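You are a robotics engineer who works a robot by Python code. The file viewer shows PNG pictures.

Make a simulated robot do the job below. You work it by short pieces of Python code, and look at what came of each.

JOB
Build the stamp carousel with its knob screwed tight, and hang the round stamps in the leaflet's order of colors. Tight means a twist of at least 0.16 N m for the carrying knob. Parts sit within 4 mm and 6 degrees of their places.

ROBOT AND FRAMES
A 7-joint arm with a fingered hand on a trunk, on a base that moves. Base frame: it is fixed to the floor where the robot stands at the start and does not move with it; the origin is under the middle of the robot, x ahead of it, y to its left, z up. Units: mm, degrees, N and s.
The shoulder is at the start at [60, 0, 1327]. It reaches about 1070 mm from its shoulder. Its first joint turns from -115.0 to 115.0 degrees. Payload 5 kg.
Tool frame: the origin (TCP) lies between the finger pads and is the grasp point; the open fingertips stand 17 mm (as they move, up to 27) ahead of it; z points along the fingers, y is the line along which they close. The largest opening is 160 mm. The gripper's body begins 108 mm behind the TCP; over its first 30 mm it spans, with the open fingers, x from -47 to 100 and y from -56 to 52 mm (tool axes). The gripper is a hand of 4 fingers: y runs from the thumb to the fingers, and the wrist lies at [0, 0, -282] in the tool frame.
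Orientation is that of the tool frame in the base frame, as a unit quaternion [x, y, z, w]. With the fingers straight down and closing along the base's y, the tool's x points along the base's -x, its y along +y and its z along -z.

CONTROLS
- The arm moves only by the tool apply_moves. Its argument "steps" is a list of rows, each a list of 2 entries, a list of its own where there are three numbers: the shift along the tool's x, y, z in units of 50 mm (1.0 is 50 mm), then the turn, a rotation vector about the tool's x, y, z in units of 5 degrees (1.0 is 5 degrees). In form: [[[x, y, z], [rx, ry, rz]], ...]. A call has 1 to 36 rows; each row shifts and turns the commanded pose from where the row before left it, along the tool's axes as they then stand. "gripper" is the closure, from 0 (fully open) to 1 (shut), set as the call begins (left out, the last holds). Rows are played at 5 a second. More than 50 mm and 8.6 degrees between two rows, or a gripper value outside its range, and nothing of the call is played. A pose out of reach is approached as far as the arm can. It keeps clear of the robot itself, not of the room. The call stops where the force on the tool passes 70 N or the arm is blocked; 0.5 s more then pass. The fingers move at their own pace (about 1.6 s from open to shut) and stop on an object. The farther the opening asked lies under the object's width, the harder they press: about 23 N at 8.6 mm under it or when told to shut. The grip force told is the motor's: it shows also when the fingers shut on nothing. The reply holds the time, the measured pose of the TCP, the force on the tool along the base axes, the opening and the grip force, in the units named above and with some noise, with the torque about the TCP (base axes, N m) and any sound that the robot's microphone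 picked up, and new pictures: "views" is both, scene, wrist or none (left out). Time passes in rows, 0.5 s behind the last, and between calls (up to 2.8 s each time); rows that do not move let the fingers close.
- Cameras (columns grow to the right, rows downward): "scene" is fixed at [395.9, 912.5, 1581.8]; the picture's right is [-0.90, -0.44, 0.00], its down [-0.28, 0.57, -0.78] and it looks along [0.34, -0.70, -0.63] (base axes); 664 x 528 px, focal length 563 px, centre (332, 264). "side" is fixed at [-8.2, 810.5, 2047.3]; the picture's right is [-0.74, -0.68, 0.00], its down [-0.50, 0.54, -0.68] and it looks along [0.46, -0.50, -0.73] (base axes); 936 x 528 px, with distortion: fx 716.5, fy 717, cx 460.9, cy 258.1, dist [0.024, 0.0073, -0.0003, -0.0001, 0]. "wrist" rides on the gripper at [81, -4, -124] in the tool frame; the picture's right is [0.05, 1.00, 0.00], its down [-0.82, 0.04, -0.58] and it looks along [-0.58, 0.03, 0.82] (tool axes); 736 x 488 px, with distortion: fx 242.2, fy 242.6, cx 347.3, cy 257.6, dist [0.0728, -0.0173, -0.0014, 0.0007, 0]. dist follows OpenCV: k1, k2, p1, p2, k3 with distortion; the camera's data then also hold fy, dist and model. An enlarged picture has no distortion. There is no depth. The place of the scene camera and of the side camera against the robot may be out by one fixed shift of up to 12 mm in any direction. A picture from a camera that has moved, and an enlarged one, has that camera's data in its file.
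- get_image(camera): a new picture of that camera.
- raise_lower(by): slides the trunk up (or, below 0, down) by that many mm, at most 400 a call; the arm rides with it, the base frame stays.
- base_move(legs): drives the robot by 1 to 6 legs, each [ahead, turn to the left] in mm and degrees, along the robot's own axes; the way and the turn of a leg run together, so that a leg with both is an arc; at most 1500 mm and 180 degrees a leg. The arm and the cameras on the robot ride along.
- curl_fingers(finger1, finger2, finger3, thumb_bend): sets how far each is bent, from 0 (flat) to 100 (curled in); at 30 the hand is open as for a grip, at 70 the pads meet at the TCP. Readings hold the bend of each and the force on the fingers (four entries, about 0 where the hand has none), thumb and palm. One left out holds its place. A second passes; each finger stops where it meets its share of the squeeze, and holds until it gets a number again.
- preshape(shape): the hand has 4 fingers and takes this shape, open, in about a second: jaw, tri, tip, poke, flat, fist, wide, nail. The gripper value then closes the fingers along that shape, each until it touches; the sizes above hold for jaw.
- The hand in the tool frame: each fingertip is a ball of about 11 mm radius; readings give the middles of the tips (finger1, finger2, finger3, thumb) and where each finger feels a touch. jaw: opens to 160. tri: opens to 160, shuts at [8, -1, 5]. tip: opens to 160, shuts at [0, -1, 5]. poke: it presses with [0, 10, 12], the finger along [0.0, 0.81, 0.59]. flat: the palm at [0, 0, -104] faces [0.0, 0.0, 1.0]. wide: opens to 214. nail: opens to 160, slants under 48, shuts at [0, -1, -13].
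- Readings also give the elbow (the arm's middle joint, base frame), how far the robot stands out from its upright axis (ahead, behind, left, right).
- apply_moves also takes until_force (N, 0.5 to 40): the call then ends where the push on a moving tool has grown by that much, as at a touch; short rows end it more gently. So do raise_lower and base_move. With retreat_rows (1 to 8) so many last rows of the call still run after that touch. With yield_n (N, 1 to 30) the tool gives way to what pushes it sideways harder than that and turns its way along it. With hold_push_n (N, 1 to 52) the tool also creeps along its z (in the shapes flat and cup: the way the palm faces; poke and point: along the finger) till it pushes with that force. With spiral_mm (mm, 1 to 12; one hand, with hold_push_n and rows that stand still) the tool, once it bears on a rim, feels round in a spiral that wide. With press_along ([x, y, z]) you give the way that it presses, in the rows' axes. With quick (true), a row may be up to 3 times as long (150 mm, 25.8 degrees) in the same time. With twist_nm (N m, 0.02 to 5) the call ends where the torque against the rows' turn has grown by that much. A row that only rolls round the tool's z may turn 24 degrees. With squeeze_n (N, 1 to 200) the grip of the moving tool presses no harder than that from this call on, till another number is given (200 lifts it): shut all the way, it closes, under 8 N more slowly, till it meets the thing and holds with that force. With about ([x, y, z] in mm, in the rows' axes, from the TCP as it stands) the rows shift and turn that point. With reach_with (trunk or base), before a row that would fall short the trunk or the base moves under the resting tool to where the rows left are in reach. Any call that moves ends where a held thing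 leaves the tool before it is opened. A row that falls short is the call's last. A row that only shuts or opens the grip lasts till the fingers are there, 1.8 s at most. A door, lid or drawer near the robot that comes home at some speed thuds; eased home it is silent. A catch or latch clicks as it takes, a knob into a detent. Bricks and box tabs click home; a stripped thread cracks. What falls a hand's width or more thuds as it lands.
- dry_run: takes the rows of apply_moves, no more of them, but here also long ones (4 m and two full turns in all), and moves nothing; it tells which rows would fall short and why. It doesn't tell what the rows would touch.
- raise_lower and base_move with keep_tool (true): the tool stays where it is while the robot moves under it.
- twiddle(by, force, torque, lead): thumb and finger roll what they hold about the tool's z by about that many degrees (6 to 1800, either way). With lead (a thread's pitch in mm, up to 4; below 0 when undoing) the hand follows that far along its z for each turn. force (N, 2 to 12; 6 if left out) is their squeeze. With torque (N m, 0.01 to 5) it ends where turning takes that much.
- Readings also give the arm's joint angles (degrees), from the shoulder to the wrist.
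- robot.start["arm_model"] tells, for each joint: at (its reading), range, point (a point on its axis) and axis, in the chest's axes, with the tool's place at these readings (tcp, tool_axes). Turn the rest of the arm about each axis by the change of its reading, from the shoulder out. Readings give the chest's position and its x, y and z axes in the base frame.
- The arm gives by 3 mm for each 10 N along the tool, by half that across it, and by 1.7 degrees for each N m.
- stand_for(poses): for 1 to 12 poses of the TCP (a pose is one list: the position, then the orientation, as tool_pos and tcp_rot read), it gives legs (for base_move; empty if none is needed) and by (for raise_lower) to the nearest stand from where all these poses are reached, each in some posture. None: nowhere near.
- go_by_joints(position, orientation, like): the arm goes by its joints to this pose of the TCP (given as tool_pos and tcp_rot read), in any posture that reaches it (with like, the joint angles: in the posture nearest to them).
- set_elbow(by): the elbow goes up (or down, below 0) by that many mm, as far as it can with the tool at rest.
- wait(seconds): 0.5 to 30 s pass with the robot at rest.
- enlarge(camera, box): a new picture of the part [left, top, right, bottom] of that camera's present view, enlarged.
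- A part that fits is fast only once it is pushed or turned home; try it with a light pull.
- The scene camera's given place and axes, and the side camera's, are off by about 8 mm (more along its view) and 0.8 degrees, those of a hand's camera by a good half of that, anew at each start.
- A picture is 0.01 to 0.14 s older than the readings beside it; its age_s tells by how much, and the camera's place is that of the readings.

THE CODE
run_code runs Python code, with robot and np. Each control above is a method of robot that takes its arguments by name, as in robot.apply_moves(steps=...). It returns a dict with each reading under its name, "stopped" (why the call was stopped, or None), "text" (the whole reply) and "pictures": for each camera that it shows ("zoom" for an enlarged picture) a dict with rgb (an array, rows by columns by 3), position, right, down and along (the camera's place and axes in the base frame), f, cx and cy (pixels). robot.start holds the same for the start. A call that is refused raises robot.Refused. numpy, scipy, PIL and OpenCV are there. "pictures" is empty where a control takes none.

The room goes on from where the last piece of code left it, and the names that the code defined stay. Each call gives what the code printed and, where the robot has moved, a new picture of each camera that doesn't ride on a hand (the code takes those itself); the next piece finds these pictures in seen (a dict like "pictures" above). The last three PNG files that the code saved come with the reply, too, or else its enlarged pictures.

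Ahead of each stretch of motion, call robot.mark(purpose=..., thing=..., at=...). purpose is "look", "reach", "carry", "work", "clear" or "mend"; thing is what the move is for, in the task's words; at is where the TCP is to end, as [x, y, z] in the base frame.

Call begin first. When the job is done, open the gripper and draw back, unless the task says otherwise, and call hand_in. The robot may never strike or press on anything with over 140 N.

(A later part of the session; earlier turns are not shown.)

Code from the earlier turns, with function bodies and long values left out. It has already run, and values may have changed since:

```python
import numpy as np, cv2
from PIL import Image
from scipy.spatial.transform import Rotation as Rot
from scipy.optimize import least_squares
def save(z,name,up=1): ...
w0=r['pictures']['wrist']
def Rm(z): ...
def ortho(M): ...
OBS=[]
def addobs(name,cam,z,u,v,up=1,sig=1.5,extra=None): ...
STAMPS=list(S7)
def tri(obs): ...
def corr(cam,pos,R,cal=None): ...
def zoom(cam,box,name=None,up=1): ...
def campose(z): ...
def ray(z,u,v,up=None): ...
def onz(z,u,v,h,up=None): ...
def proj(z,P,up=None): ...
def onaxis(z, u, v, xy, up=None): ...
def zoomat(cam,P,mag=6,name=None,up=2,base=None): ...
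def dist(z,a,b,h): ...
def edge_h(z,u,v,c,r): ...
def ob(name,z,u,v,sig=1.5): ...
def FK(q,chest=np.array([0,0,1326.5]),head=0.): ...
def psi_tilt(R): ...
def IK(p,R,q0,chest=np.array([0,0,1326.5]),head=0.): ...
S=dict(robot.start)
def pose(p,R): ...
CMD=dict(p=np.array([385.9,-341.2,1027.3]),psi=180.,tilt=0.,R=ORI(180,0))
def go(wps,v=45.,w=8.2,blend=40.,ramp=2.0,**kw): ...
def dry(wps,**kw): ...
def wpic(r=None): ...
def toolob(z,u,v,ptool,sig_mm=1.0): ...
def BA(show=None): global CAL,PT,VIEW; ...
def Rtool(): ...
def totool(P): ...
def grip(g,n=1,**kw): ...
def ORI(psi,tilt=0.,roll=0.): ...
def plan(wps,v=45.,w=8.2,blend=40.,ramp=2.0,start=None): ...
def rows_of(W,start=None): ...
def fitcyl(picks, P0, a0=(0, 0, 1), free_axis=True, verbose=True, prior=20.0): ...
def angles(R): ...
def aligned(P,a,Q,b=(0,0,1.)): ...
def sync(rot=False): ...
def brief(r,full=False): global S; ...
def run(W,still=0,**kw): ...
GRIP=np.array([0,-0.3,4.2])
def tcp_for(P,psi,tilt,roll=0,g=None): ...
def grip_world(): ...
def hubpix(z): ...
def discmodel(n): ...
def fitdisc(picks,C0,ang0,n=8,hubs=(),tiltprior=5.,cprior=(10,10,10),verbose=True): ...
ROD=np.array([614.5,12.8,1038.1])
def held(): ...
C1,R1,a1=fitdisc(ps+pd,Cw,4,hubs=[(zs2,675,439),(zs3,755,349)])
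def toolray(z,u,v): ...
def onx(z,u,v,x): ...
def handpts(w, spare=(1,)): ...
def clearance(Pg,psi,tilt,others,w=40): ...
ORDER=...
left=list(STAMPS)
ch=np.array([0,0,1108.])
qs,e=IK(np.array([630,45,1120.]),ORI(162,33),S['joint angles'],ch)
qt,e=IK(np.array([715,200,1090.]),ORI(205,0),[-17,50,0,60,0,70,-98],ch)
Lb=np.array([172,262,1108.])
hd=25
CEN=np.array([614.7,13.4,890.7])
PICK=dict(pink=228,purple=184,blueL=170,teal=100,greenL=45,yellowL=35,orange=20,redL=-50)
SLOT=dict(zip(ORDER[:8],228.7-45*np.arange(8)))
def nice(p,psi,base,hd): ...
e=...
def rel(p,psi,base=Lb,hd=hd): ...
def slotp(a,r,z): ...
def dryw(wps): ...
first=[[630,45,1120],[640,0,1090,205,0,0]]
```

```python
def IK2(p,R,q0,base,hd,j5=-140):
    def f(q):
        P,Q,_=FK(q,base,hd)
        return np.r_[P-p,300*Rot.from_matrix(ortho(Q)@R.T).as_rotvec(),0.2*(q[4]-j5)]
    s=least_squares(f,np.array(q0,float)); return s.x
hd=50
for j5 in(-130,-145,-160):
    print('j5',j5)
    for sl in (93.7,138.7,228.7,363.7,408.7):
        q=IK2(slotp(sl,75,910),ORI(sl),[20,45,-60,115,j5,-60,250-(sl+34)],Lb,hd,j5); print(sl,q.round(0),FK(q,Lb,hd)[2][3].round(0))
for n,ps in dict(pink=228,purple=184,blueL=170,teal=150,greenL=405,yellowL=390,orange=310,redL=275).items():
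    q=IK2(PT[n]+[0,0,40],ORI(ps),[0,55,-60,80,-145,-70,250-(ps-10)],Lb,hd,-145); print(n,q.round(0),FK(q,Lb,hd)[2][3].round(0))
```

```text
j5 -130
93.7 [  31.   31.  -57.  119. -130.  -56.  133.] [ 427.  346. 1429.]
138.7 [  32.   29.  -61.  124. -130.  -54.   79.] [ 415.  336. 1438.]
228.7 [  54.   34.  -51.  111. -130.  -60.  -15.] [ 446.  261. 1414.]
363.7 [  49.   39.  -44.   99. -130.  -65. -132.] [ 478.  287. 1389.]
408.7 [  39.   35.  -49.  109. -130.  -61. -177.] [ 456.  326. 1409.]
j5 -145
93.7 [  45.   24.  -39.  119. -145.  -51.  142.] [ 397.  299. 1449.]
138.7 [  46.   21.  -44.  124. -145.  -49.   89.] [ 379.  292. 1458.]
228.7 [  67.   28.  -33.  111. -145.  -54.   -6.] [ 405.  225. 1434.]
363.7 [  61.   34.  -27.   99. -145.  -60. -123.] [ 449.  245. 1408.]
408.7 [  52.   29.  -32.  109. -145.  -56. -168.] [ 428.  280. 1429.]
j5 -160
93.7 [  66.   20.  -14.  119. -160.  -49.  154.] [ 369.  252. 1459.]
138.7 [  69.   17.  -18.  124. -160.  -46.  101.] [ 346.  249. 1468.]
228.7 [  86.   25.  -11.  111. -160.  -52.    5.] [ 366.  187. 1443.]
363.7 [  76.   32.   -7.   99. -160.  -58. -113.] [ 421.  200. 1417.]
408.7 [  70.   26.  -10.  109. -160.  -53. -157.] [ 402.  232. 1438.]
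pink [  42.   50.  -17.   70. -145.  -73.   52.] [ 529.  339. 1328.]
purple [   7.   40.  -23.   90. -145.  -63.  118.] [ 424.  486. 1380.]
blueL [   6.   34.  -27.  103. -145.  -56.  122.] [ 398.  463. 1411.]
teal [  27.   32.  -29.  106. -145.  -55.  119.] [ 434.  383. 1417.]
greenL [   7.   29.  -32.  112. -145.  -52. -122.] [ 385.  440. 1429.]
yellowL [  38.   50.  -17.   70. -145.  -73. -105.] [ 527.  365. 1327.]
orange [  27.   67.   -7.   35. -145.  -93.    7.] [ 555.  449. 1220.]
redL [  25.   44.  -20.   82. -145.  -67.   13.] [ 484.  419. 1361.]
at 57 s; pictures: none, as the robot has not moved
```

```python
BODY=[((x,y,z),20) for x in(-28,0,28) for y in(-35,0,33) for z in(-124,-150)]+[((x,y,z),12) for x in(72,90) for y in(-12,6) for z in(-118,-135)]+[((60,0,-135),10),((-42,0,-150),18),((0,0,-195),40),((0,0,-240),48),((0,0,-285),55)]
INTRAY=set(STAMPS); HUNG={}; DISCS=[(CEN,94.)]
LARGE=set(ORDER[:8])
def cyl(C,r,xy,R,z0,z1):
    dr=np.linalg.norm(C[:,:2]-np.array(xy[:2]),axis=1)-R; dz=np.maximum(z0-C[:,2],C[:,2]-z1)
    return (np.where((dr>0)&(dz>0),np.hypot(dr,dz),np.maximum(dr,dz))-r).min()
LF0=np.array([804,-268,782.]); LFu=np.array([850,147,782.])-LF0; LFv=np.array([953,-290,1041.])-LF0
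def leaf(C,r):
    a=np.clip((C-LF0)@LFu/(LFu@LFu),0,1); b=np.clip((C-LF0)@LFv/(LFv@LFv),0,1)
    return (np.linalg.norm(C-(LF0+np.outer(a,LFu)+np.outer(b,LFv)),axis=1)-r).min()
EXTRA={}
def check(W,w=40,carry=None,skip=(),show=True,thr=12):
    C0,r0=handpts(w); C0=np.r_[C0,[c for c,_ in BODY]]; r0=np.r_[r0,[q for _,q in BODY]]
    A=np.r_[[np.r_[CMD['p'],CMD['psi'],CMD['tilt'],CMD['roll']]],W]; out={}
    for i,(a,b) in enumerate(zip(A[:-1],A[1:])):
        for t in(.25,.5,.75,1):
            q=a+(b-a)*t; R=ORI(*q[3:6]); C=q[:3]+C0@R.T; r=r0
            sets=[('hand',C,r)]
            if carry:
                g=q[:3]+R@GRIP; rb=19 if carry in LARGE else 13
                Cs=[g+[0,0,-3]]+[g+[(rb-4)*np.cos(k),(rb-4)*np.sin(k),dz] for k in np.arange(8)*np.pi/4 for dz in(-46,-57)]
                sets.append(('load',np.array(Cs),np.r_[12,[4]*16]))
            for nm,C,r in sets:
                d={'rod':cyl(C,r,ROD,5,800,ROD[2]),'leaf':leaf(C,r)}
                for j,(c,Rr) in enumerate(DISCS): d['disc%d'%j]=cyl(C,r,c,Rr,c[2]-6,c[2]); d['hub%d'%j]=cyl(C,r,c,12,c[2],c[2]+16)
                for k,o in [(k,PT[k]) for k in INTRAY]+list(HUNG.items()):
                    if k==carry or k in skip or np.linalg.norm(o[:2]-q[:2])>220: continue
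                    d[k]=min(cyl(C,r,o,12,o[2]-24,o[2]-4),cyl(C,r,o,9,o[2]-5,o[2]),cyl(C,r,o,19 if k in LARGE else 13,o[2]-70,o[2]-51))
                for k,(c,Rr,z0,z1) in EXTRA.items():
                    if k not in skip: d[k]=cyl(C,r,c,Rr,z0,z1)
                for k,v in d.items():
                    if v<out.get((nm,k),(1e9,))[0]: out[(nm,k)]=(round(float(v),1),i)
    res={k:v for k,v in out.items() if v[0]<thr}
    if show: print(len(W),'rows; near:',res)
    return res
wps=[list(CMD['p']+[3,5,35]),[690,160,1070,200,8,0],[725,215,1020,215,0,0]]
W=plan(wps,blend=[25,60]); check(W,w=20); dry(wps)
robot.mark(purpose='reach',thing='pink stamp',at=list(map(float,PT['pink']-[0,0,5])))
r=run(W,gripper=0.74)
r=brief(robot.base_move(legs=[[0,57],[330,0]],keep_tool=True),True)
```

```text
11 rows; near: {('hand', 'rod'): (7.3, 0)}
10 rows: every row is in reach
fingertips at the last pose, as now bent (base frame): [[629.0, 299.0, 1035.0], [718.0, 224.0, 1015.0], [678.0, 333.0, 1034.0], [732.0, 204.0, 1017.0]]
t 59.9 stop - pos [723.7, 214.7, 1021.3] d [-1.3 -0.3  1.3] drot [-0.33 -0.1   0.28] F [-0.8, 0.0, 0.6] T [-0.01, -0.02, 0.0] w 41.6 gf 0.1
   q [-37.9, 51.8, -43.1, 56.7, -117.3, -98.3, 87.3] chest [0.7, 0.6, 1108.3] ff [0.0, 0.1, 0.0, 0.0, 0.0, 0.0] tips [[30.0, 125.4, -14.7], [-0.2, 31.7, 6.4], [-30.2, 124.3, -14.3], [-0.3, -32.8, 4.0]]
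t 75.2 stop - pos [726.0, 216.8, 1020.7] d [1.  1.8 0.7] drot [ 0.14 -0.07  0.17] F [-0.3, 0.8, 0.4] T [-0.04, -0.01, -0.01] w 41.6 gf 0.1
   q [20.5, 36.6, -68.7, 99.8, -119.8, -82.3, 37.0] chest [178.0, 282.7, 1107.6] ff [0.0, 0.0, 0.0, 0.0, 0.0, 0.1] tips [[30.0, 125.4, -14.7], [-0.2, 31.7, 6.4], [-30.2, 124.3, -14.3], [-0.3, -32.8, 4.0]]
time_s: 75.2
tool_pos: [726.0, 216.8, 1020.7]
tcp_rot: [-0.302, 0.953, 0.001, 0.001]
ft_force: [-0.3, 0.8, 0.4]
torque: [-0.04, -0.01, -0.01]
gripper_width: 41.6
gripper_force: 0.1
shape: tip
bend: [2.0, 60.0, 1.0, 60.0]
finger forces: [0.0, 0.0, 0.0, 0.0, 0.0, 0.1]
fingertips: [[30.0, 125.4, -14.7], [-0.2, 31.7, 6.4], [-30.2, 124.3, -14.3], [-0.3, -32.8, 4.0]]
joint angles: [20.5, 36.6, -68.7, 99.8, -119.8, -82.3, 37.0]
elbow: [424.8, 452.0, 1413.3]
trunk travel left (down, up): [-718.0, 272.0]
robot x, y, heading: [175.7, 284.5, 57.8]
stands out: [352.0, 302.0, 345.0, 582.0]
chest position: [178.0, 282.7, 1107.6]
chest axes: [[0.5341, 0.8454, -0.0005], [-0.8454, 0.5341, 0.0], [0.0003, 0.0004, 1.0]]
at 75 s; pictures: scene, side
```

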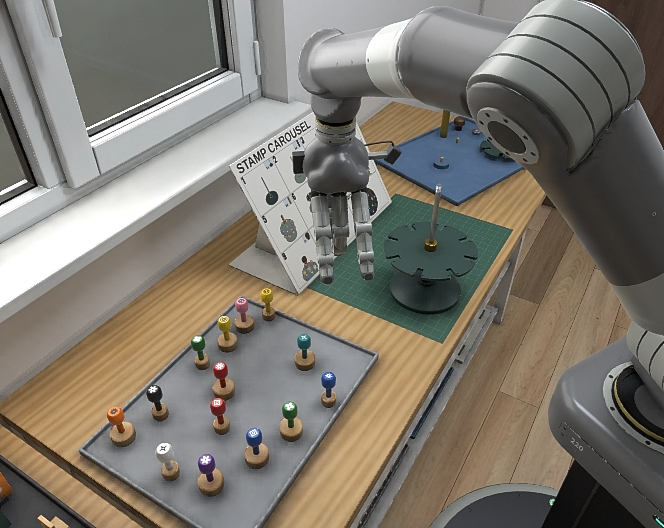

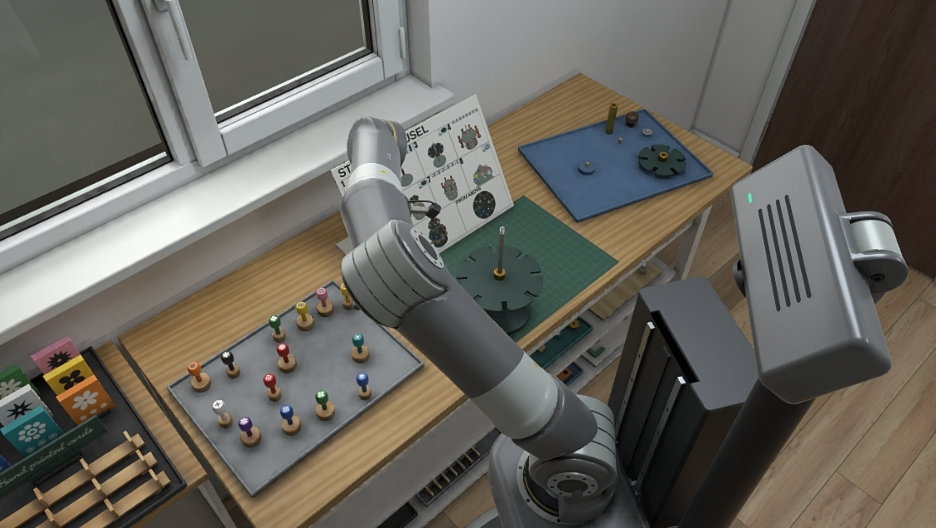

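```python
Lb=np.array([178,283,1108.]); hd=57.7
CMD['p']=np.array([725.5,216.0,1020.3])
def bestpsi(n,lo,hi,w=42):
    o=[PT[k] for k in INTRAY if k!=n]
    c=[(round(clearance(PT[n]-[0,0,9],p,0,o,w),1),p) for p in range(lo,hi+1,4)]; print(n,c)
bestpsi('pink',212,244)
GZ=8.5  # grip point below the head's top
H=tcp_for(PT['pink']+[0,0,22],224,0)
wps=[list(H+[-15,-5,30])+[224,0,0],list(H)]
W=plan(wps,blend=25); check(W,w=42)
r=run(W,still=1,views='wrist')
def overlay(z,name,stamps=(),pts=()):
    im=Image.fromarray(z['rgb']); im=np.array(im.resize((int(im.width*z['up']),int(im.height*z['up'])),Image.LANCZOS))
    th=np.linspace(0,2*np.pi,25)
    for o in stamps:
        for rr,dz in((8.5,0),):
            uv=proj(z,o+np.c_[rr*np.cos(th),rr*np.sin(th),0*th+dz])
            for u,v in uv: cv2.circle(im,(int(round(u)),int(round(v))),1,(0,255,255),-1)
    for o in list(pts)+list(stamps):
        u,v=proj(z,np.array(o,float)); 
        if abs(u)<1e4 and abs(v)<1e4: cv2.drawMarker(im,(int(round(u)),int(round(v))),(0,255,255),cv2.MARKER_CROSS,9,1)
    Image.fromarray(im).save(name)
zw1=zoom('wrist',[130,30,570,320],None,2); overlay(zw1,'a.png',[PT[k] for k in INTRAY])
print({k:proj(zw1,PT[k]).round(0).tolist() for k in ['pink','yellowS','yellowL','greenS','redL']})
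```

```text
pink [(np.float64(6.8), 212), (np.float64(9.5), 216), (np.float64(12.1), 220), (np.float64(14.8), 224), (np.float64(17.5), 228), (np.float64(19.7), 232), (np.float64(12.7), 236), (np.float64(7.3), 240), (np.float64(4.4), 244)]
8 rows; near: {}
t 77.1 stop - pos [890.9, 286.2, 881.0] d [ 0.8   3.05 -1.12] drot [-0.04  0.11  0.16] F [0.7, -0.5, -0.4] T [0.0, 0.03, 0.02] w 41.6 gf 0.0
   q [34.7, 61.0, -51.5, 70.1, -109.4, -82.6, 40.9] chest [178.0, 282.2, 1107.6] ff [0.0, 0.1, 0.0, 0.0, 0.0, 0.0] tips [[30.0, 125.4, -14.7], [-0.2, 31.7, 6.4], [-30.2, 124.3, -14.3], [-0.3, -32.8, 4.0]]
{'pink': [734.0, 635.0], 'yellowS': [674.0, 352.0], 'yellowL': [894.0, 798.0], 'greenS': [992.0, 958.0], 'redL': [1311.0, 892.0]}
at 77 s; pictures: scene, side, a.png
```

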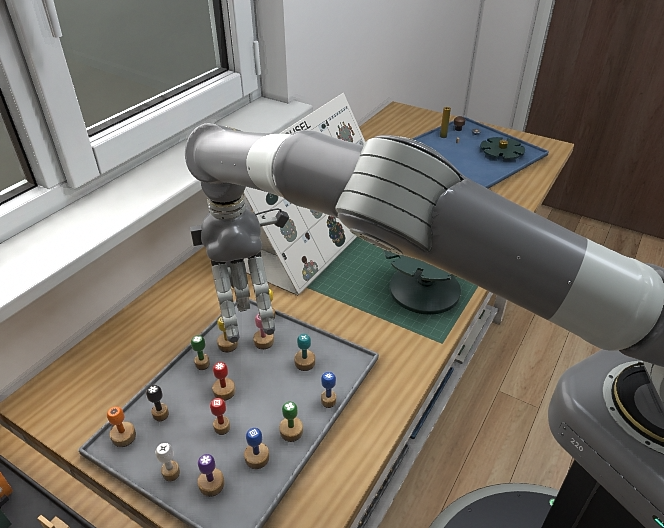

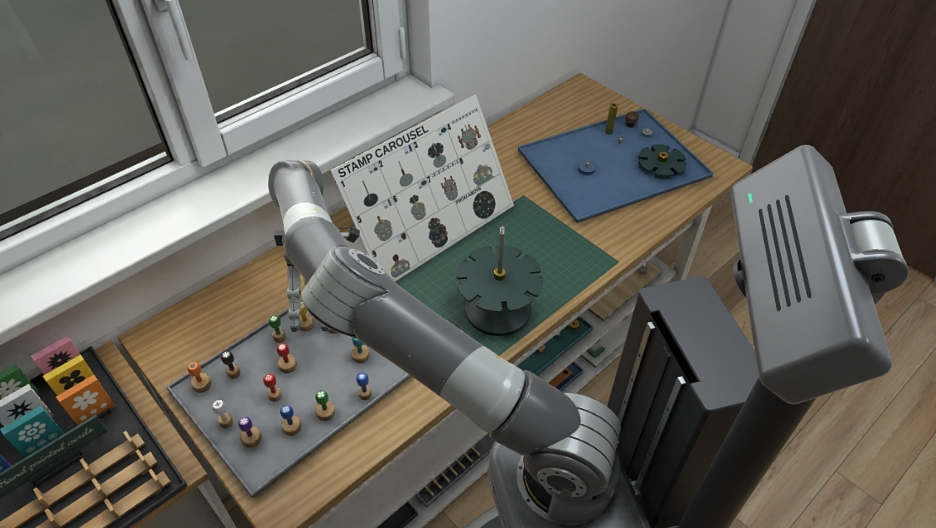

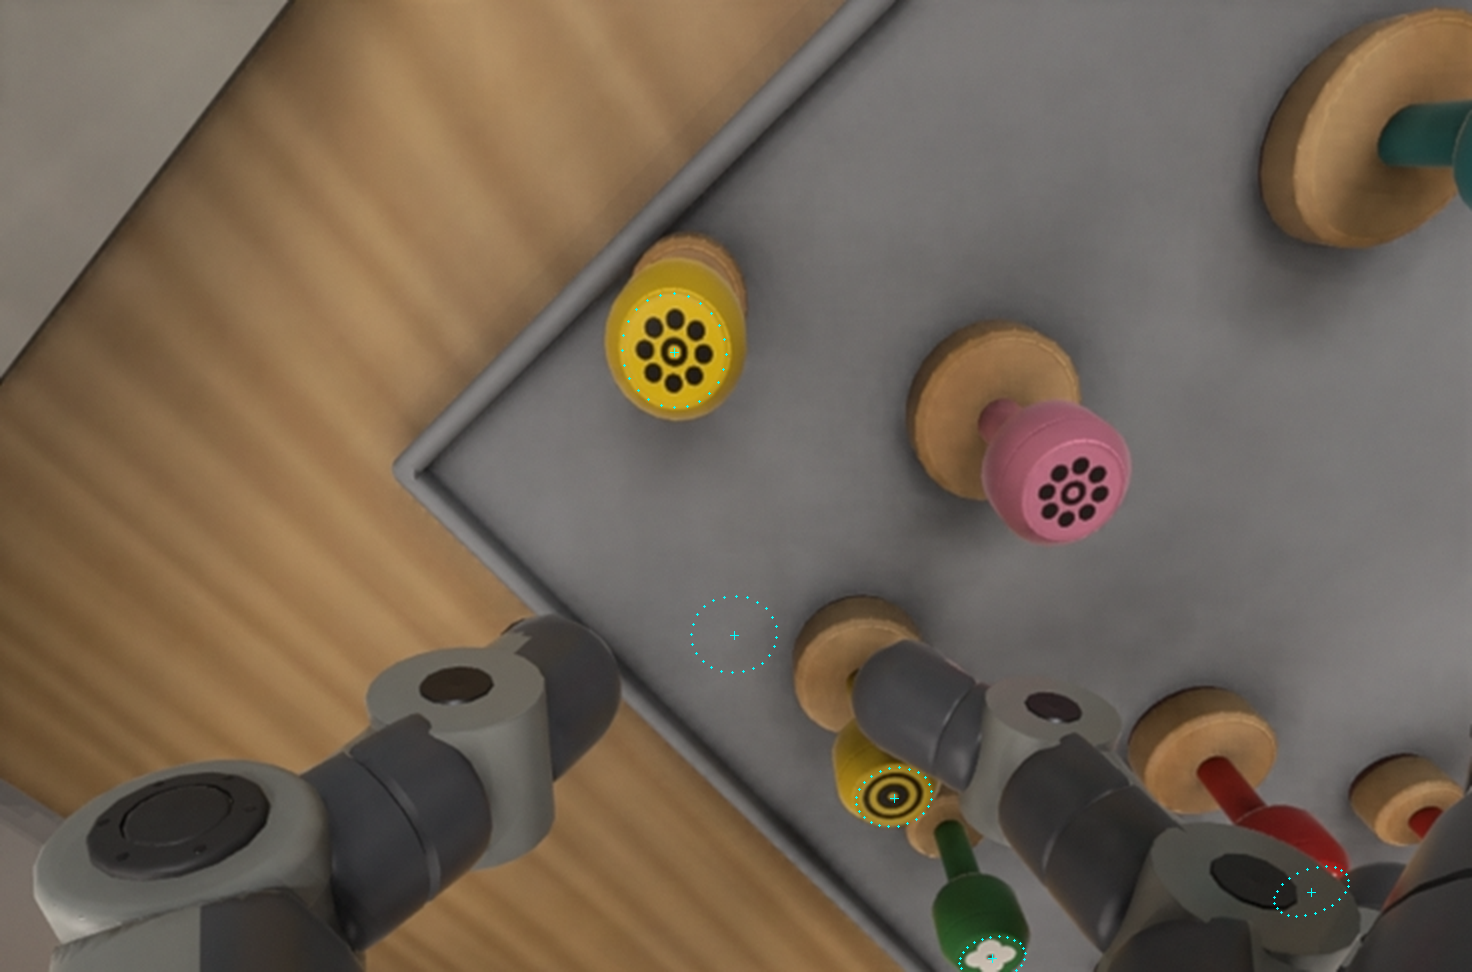

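```python
print('pink now',onz(zw1,1073,492,855.96))
for k,p in dict(yellowS=(674,351),yellowL=(892,795),greenS=(989,956)).items(): print(k,onz(zw1,*p,855.96)-PT[k])
print(S['text'][-300:])
zs2=zoom('scene',[90,275,400,510],None,2); overlay(zs2,'a.png',[PT[k] for k in INTRAY]+[onz(zw1,1073,492,855.96)])
zs3=zoom('side',[430,90,730,350],None,1.6); overlay(zs3,'b.png',pts=[PT[k] for k in ['brassT','smallhub','washer','knob','rod']]+list(discmodel(8)@R1.T+C1))
```

```text
pink now [826.38 303.25 855.96]
yellowS [-0.17 -0.08 -0.  ]
yellowL [-0.19 -0.87  0.  ]
greenS [ 0.05 -1.29 -0.01]
a turn about the tool's z of: [130.0, -230.0]
trunk travel left (down, up): [-718.0, 272.0]
robot x, y, heading: [175.6, 284.4, 57.8]
stands out: [456.0, 302.0, 345.0, 686.0]
chest position: [178.0, 282.2, 1107.6]
chest axes: [[0.5342, 0.8454, -0.0002], [-0.8454, 0.5342, 0.0002], [0.0003, 0.0, 1.0]]
at 77 s; pictures: a.png, b.png
```

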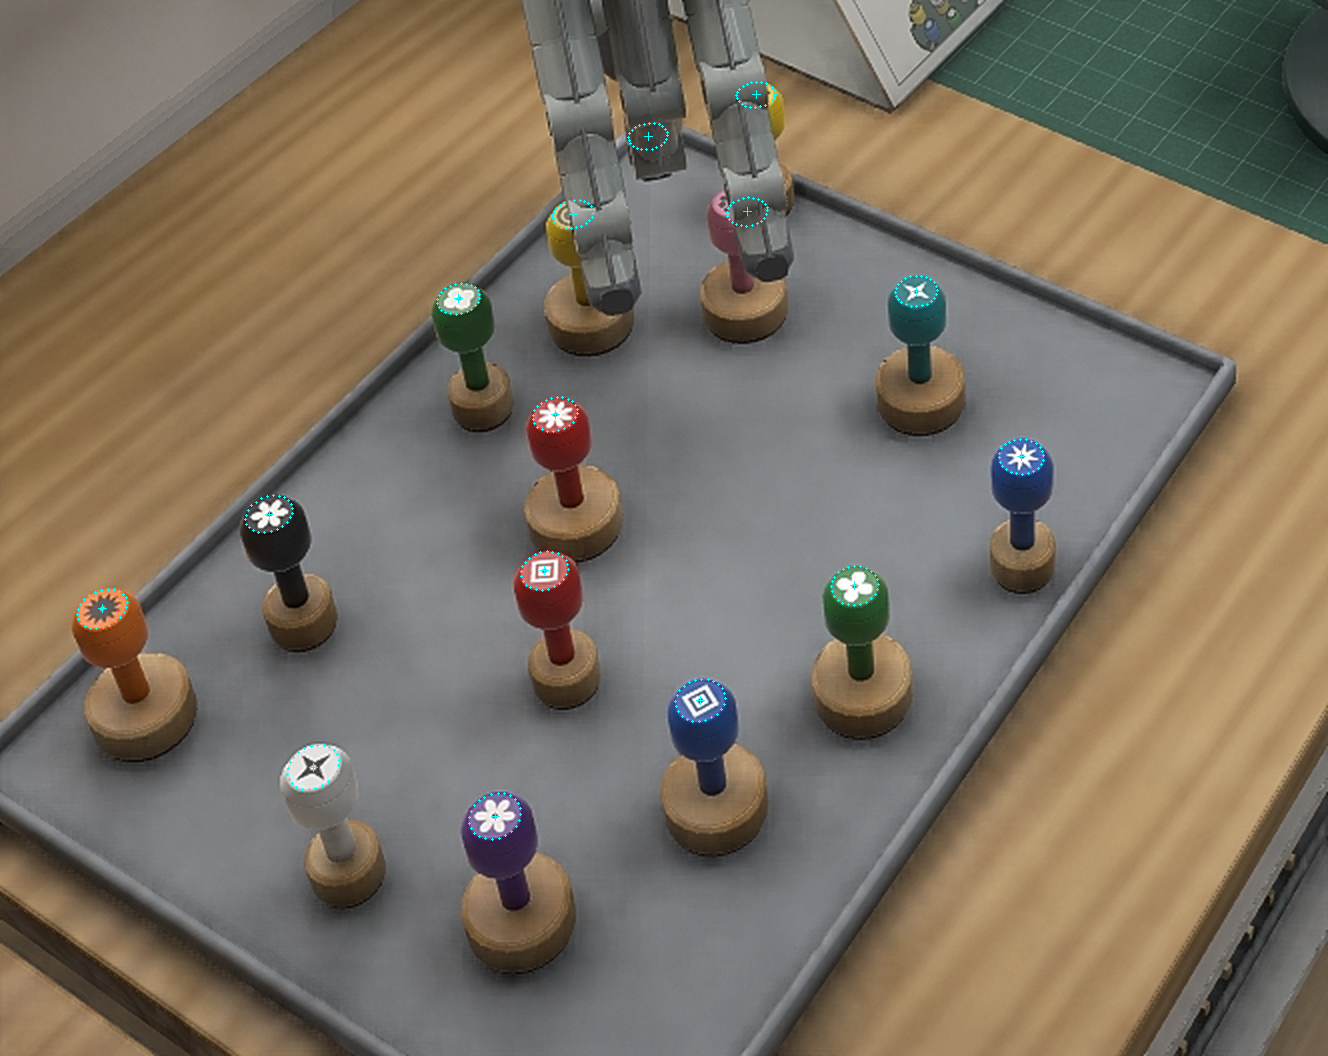

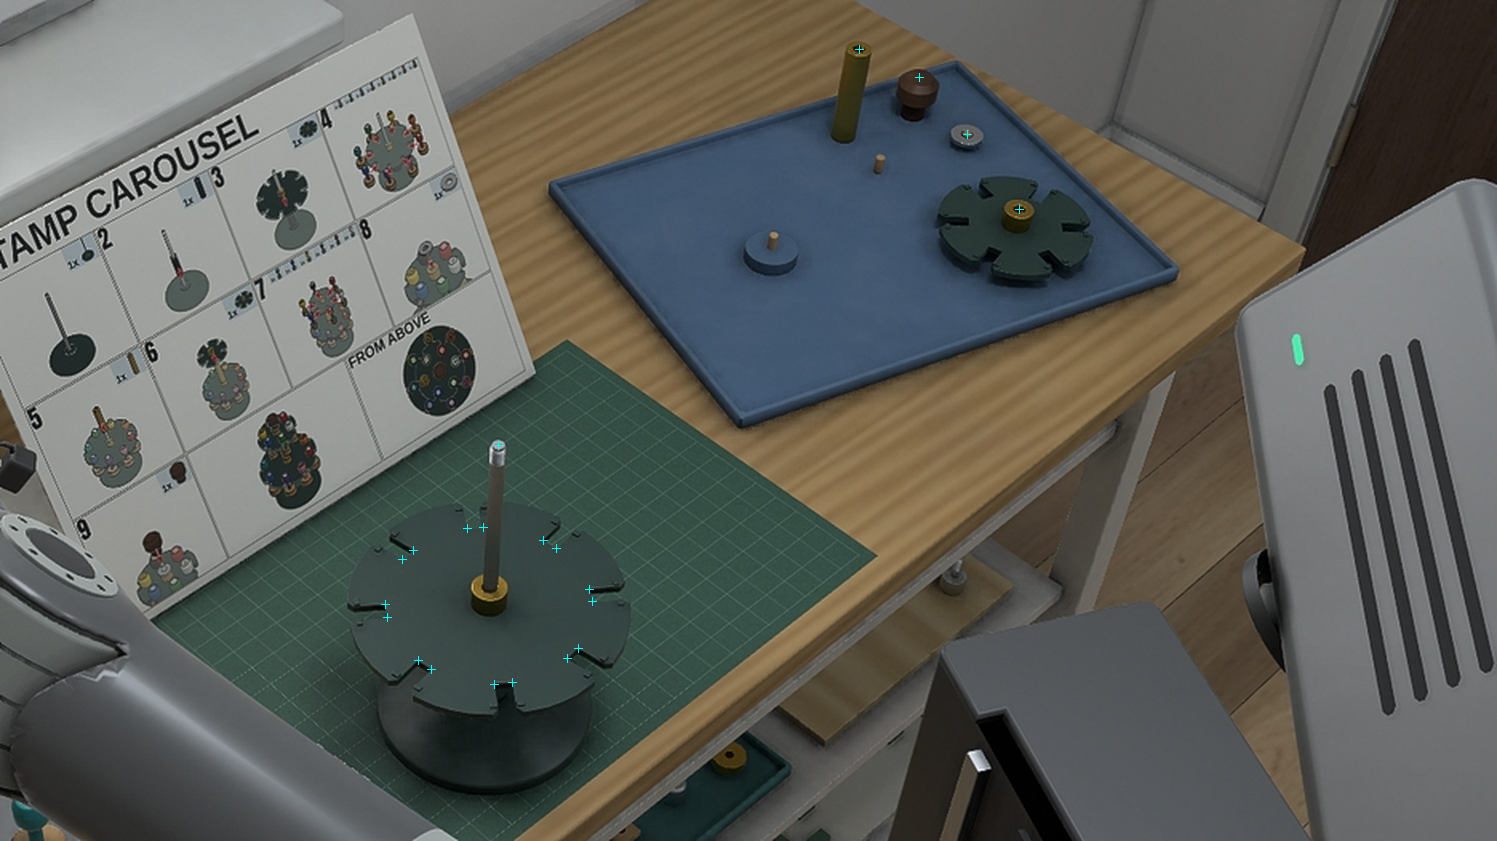

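```python
zw2=zoom('wrist',[130,30,570,320],None,2); overlay(zw2,'a.png',[onz(zw1,1073,492,855.96)])
print(zw1['position'],zw2['position'],zw1['age_s'],zw2['age_s'])
print('scene block',onz(zs2,744,293,804.5),'teal block',onz(zs2,921,381,804.5)-PT['teal'])
```

```text
[ 835.3  226.1 1005.3] [ 835.3  226.1 1005.3] 0.05 0.05
scene block [831.87 304.36 804.5 ] teal block [ -1.93   2.54 -51.45]
at 77 s; pictures: a.png
```

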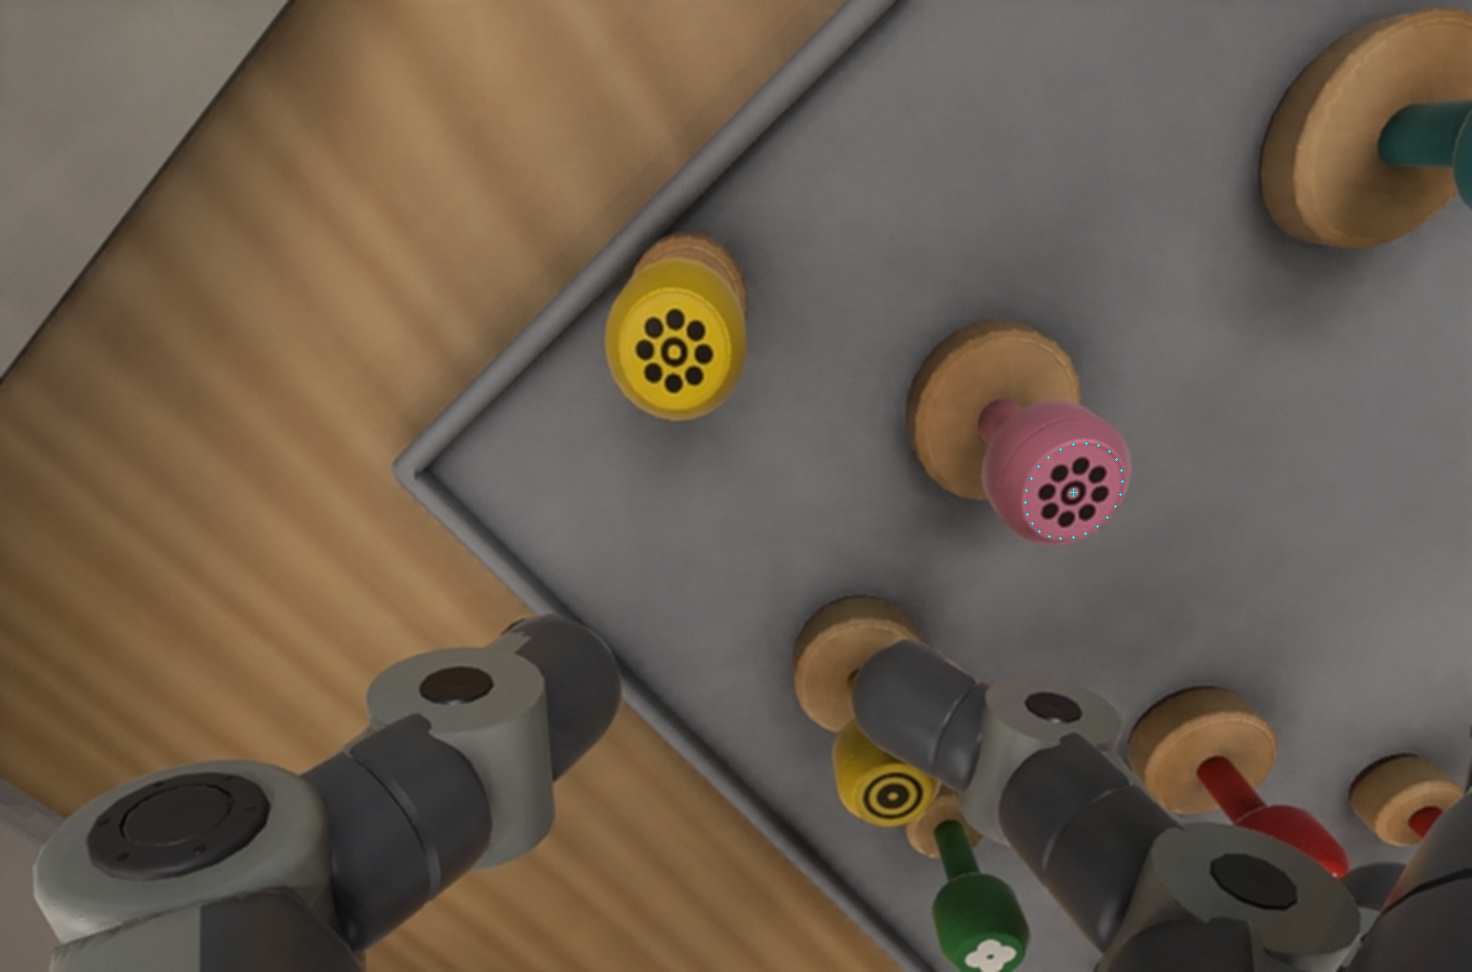

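```python
r=brief(robot.wait(seconds=1.0))
zw2=zoom('wrist',[130,30,570,320],None,2); overlay(zw2,'a.png',[PT[k] for k in INTRAY if k!='pink']+[onz(zw1,1073,492,855.96)])
```

```text
t 78.3 stop - pos [890.8, 286.0, 881.5] d [ 0.7   2.85 -0.62] drot [ 0.04 -0.11  0.2 ] F [0.2, -0.3, -0.3] T [0.02, -0.01, 0.0] w 41.6 gf 0.0
   q [34.6, 60.9, -51.5, 70.3, -109.4, -82.5, 40.7] chest [177.9, 282.2, 1107.6] ff [0.1, 0.0, 0.1, 0.1, 0.0, 0.0] tips [[30.0, 125.4, -14.7], [-0.2, 31.7, 6.4], [-30.2, 124.3, -14.3], [-0.3, -32.8, 4.0]]
    {'mean force': [0.1, -0.11, -0.04]}
at 78 s; pictures: scene, side, a.png
```

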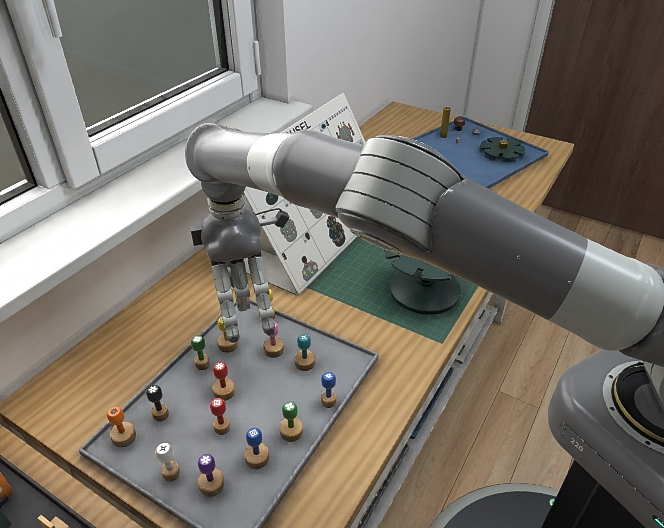

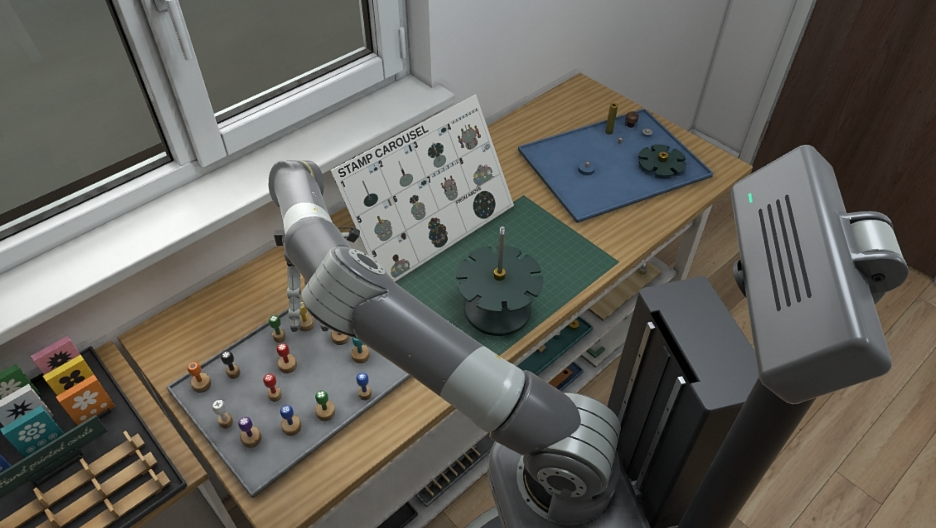

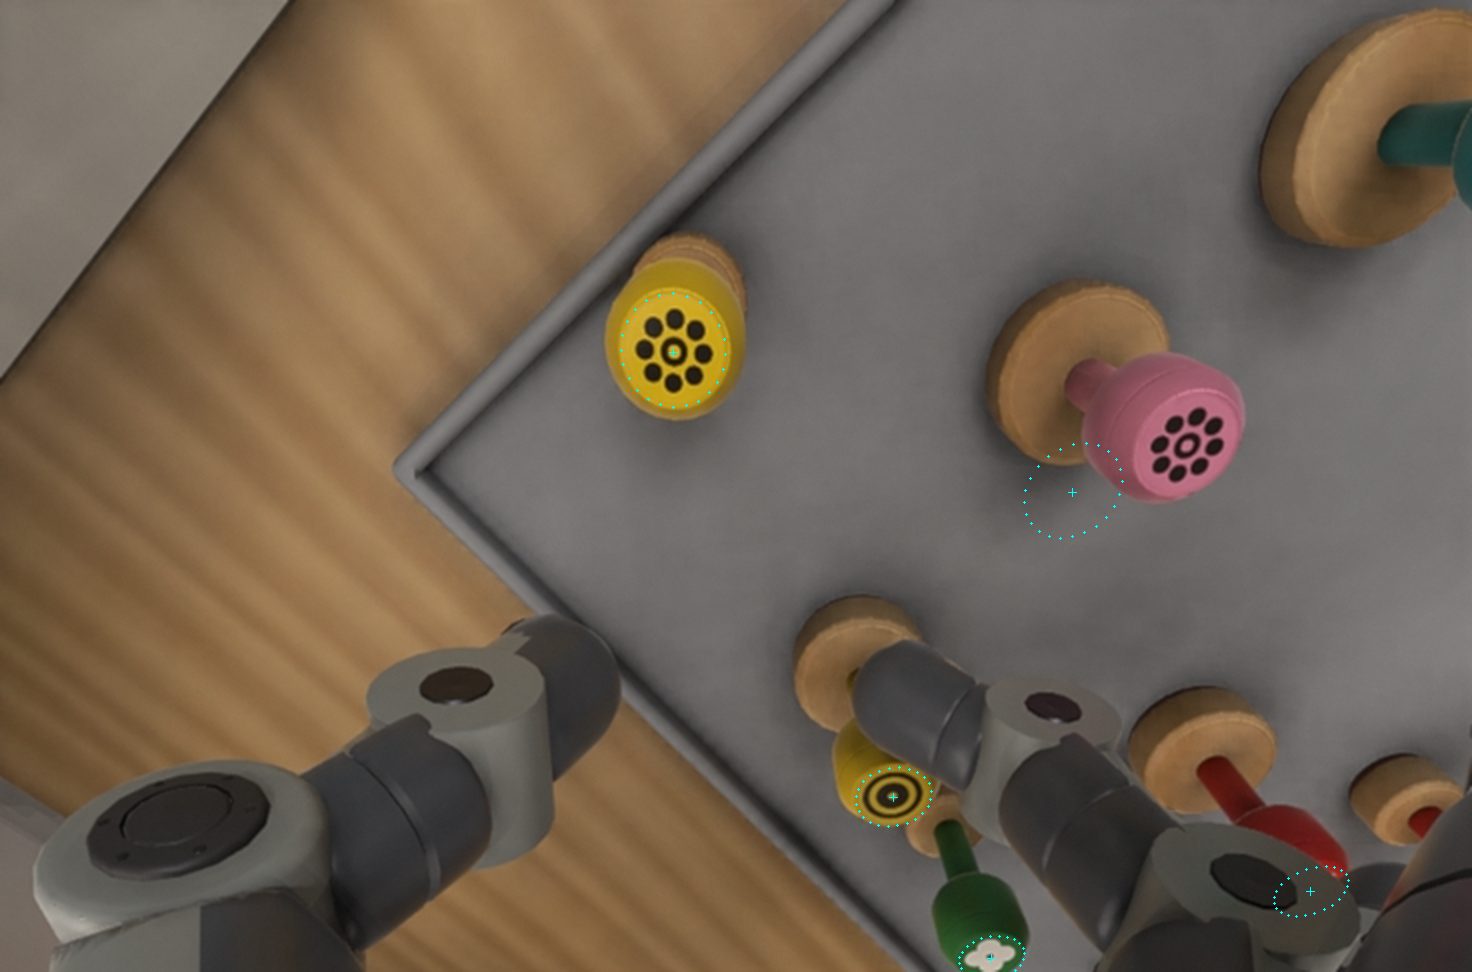

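```python
PT['pink']=onz(zw2,1187,445,855.96); print(PT['pink'])
OBS[:]=[o for o in OBS if o['name']!='pink']
zs2=zoomat('scene',PT['pink']-[0,0,30],6,None,1.5); overlay(zs2,'b.png',[PT['pink'],PT['teal']],[PT['pink']-[0,0,51.5],PT['teal']-[0,0,51.5]])
bestpsi('pink',200,300)
```

```text
[807.66 309.47 855.96]
pink [(np.float64(11.3), 200), (np.float64(18.8), 204), (np.float64(25.3), 208), (np.float64(25.9), 212), (np.float64(26.0), 216), (np.float64(22.3), 220), (np.float64(16.5), 224), (np.float64(11.1), 228), (np.float64(8.1), 232), (np.float64(7.3), 236), (np.float64(4.9), 240), (np.float64(3.3), 244), (np.float64(2.7), 248), (np.float64(3.0), 252), (np.float64(2.4), 256), (np.float64(1.3), 260), (np.float64(0.9), 264), (np.float64(1.1), 268), (np.float64(0.9), 272), (np.float64(1.2), 276), (np.float64(2.2), 280), (np.float64(3.2), 284), (np.float64(2.7), 288), (np.float64(3.1), 292), (np.float64(4.5), 296), (np.float64(6.8), 300)]
at 78 s; pictures: b.png
```

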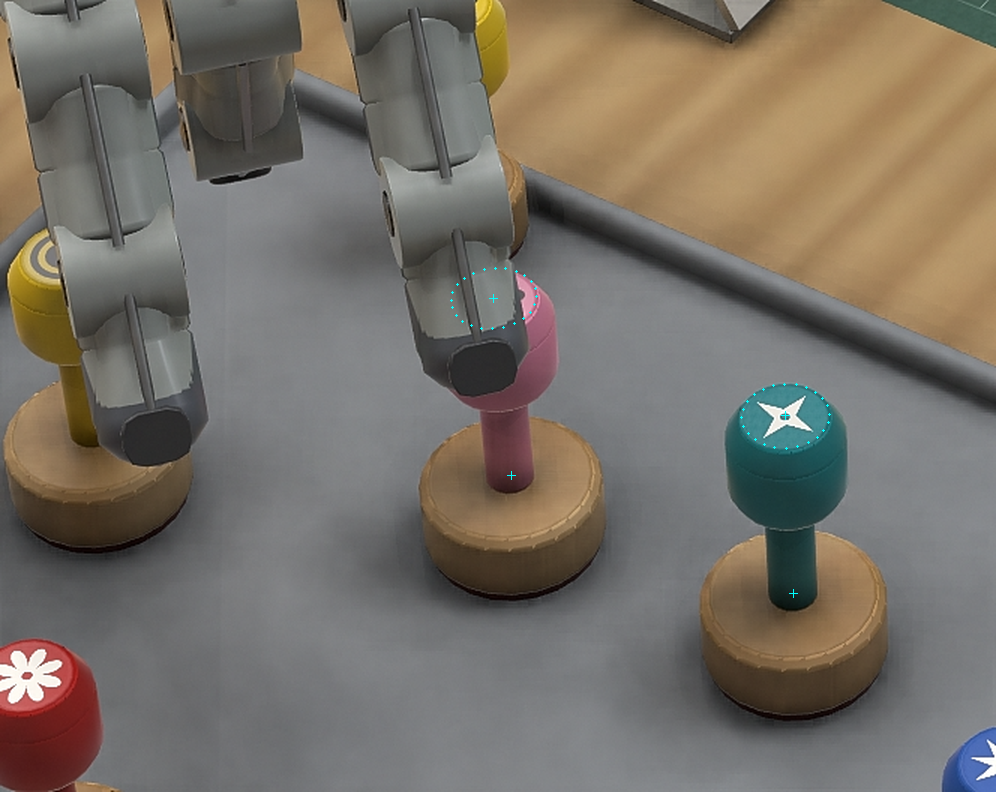

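```python
robot.mark(purpose='reach',thing='pink stamp',at=list(map(float,PT['pink']-[0,0,4.5])))
H=tcp_for(PT['pink']+[0,0,20],216,0)
wps=[list((H+CMD['p'])/2+[0,0,6])+[220,0,0],list(H)+[216,0,0]]
W=plan(wps,v=30,blend=40); check(W,w=42)
r=run(W,still=1,views='wrist')
HB=[260,110,440,290]
zw1=zoom('wrist',HB,None,1.5); overlay(zw1,'a.png',[PT[k] for k in INTRAY]); print(proj(zw1,PT['pink']))
```

```text
5 rows; near: {}
t 79.8 stop - pos [808.4, 311.5, 882.0] d [0.92 1.78 1.84] drot [-0.22 -0.07  0.  ] F [-0.1, -0.8, -0.4] T [0.0, -0.01, 0.05] w 41.6 gf 0.0
   q [22.5, 53.5, -56.5, 91.7, -110.4, -73.5, 39.6] chest [177.4, 282.6, 1109.6] ff [0.0, 0.0, 0.0, 0.0, 0.0, 0.0] tips [[30.0, 125.4, -14.7], [-0.2, 31.7, 6.4], [-30.2, 124.3, -14.3], [-0.3, -32.8, 4.0]]
[548.42 455.9 ]
at 80 s; pictures: scene, side, a.png
```

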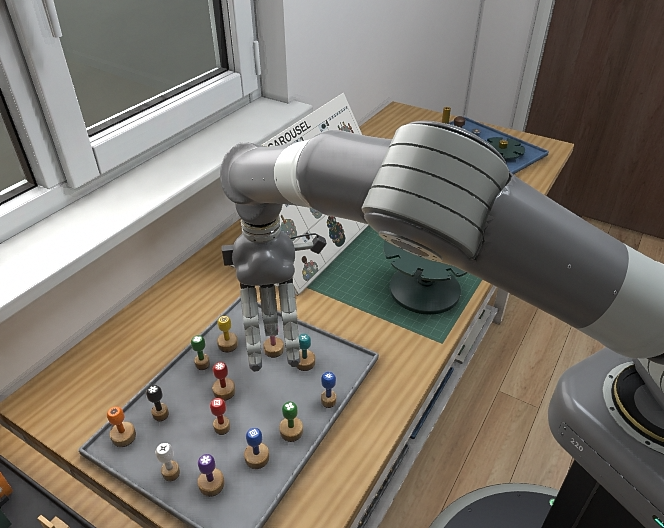

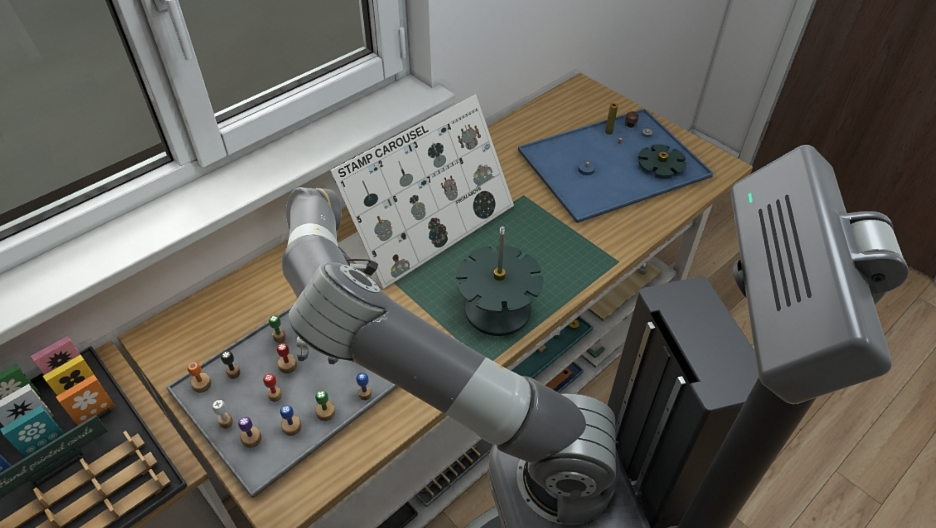

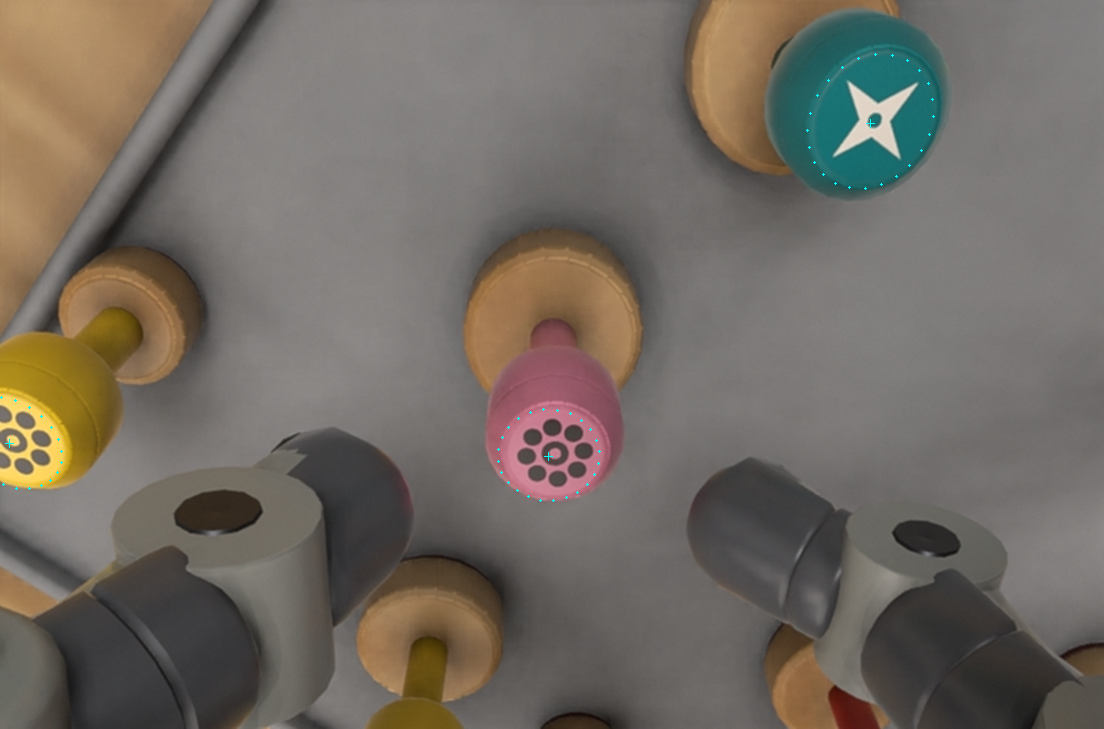

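```python
w_=r['pictures']['wrist']; Rt=Rtool()
print(totool(w_['position']),totool(zw1['position']))
MOUNT_P=(totool(w_['position'])+ (w0['position']-np.array(robot.start['tool_pos']))@Rot.from_quat(robot.start['tcp_rot']).as_matrix())/2
MOUNT_R=ortho(Rt.T@Rm(w_)+Rot.from_quat(robot.start['tcp_rot']).as_matrix().T@Rm(w0)); print(MOUNT_P)
def toolpose(z):
    R=ortho(Rm(z))@MOUNT_R.T; return np.array(z['position'])-R@MOUNT_P,R
def gripw(z):
    p,R=toolpose(z); return p+R@GRIP
def pick(n,z,u,v,squeeze=8,dz=0):
    P=onz(z,u,v,855.96); print(n,'seen at',P,'shift',P-PT[n]); PT[n]=P
    want=P-[0,0,GZ+dz]; T=CMD['p']+(want-gripw(z))
    W=plan([list(T+[0,0,12]),list(T)],v=12,ramp=1,blend=6); check(W,w=42,skip=[n],thr=8)
    run(W); print('err',grip_world()-want)
    return want
want=pick('pink',zw1,555,453)
r=grip(1.0,1,squeeze_n=8,views='wrist')
zw1=zoom('wrist',HB,None,1.5); overlay(zw1,'a.png',[PT[k] for k in INTRAY])
```

```text
[  81.31   -3.8  -122.89] [  81.31   -3.8  -122.89]
[  81.1    -3.58 -123.24]
pink seen at [806.54 309.98 855.96] shift [-1.11  0.51  0.  ]
4 rows; near: {}
t 81.0 stop - pos [805.2, 310.4, 852.2] d [-0.14  1.66  2.11] drot [-0.22 -0.07  0.  ] F [0.2, -0.2, -0.8] T [0.02, 0.01, -0.05] w 41.6 gf 0.0
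   q [23.2, 55.9, -55.1, 92.5, -109.1, -70.7, 37.1] chest [177.2, 282.7, 1109.6] ff [0.1, 0.0, 0.0, 0.1, 0.0, 0.0] tips [[30.0, 125.4, -14.7], [-0.2, 31.7, 6.4], [-30.2, 124.3, -14.3], [-0.3, -32.8, 4.0]]
err [-1.16  0.16  0.54]
t 82.7 stop - pos [805.3, 310.5, 852.3] d [-0.04  1.76  2.21] drot [-0.22 -0.07  0.  ] F [-0.1, -0.5, -0.6] T [-0.02, 0.01, -0.04] w 19.0 gf 8.4
   q [23.2, 55.8, -55.1, 92.5, -109.1, -70.6, 37.1] chest [177.3, 282.7, 1109.6] ff [0.0, 6.9, 0.1, 0.0, 6.8, 0.0] tips [[29.8, 114.2, -5.8], [-0.9, 19.9, 5.0], [-30.6, 114.3, -6.5], [-0.3, -22.1, 4.0]]
    {'mean force': [0.09, -0.01, 0.05], 'touch': [None, [0.1, 12.5, 6.4], None, [0.4, -11.8, 4.0]]}
at 83 s; pictures: scene, side, a.png
```

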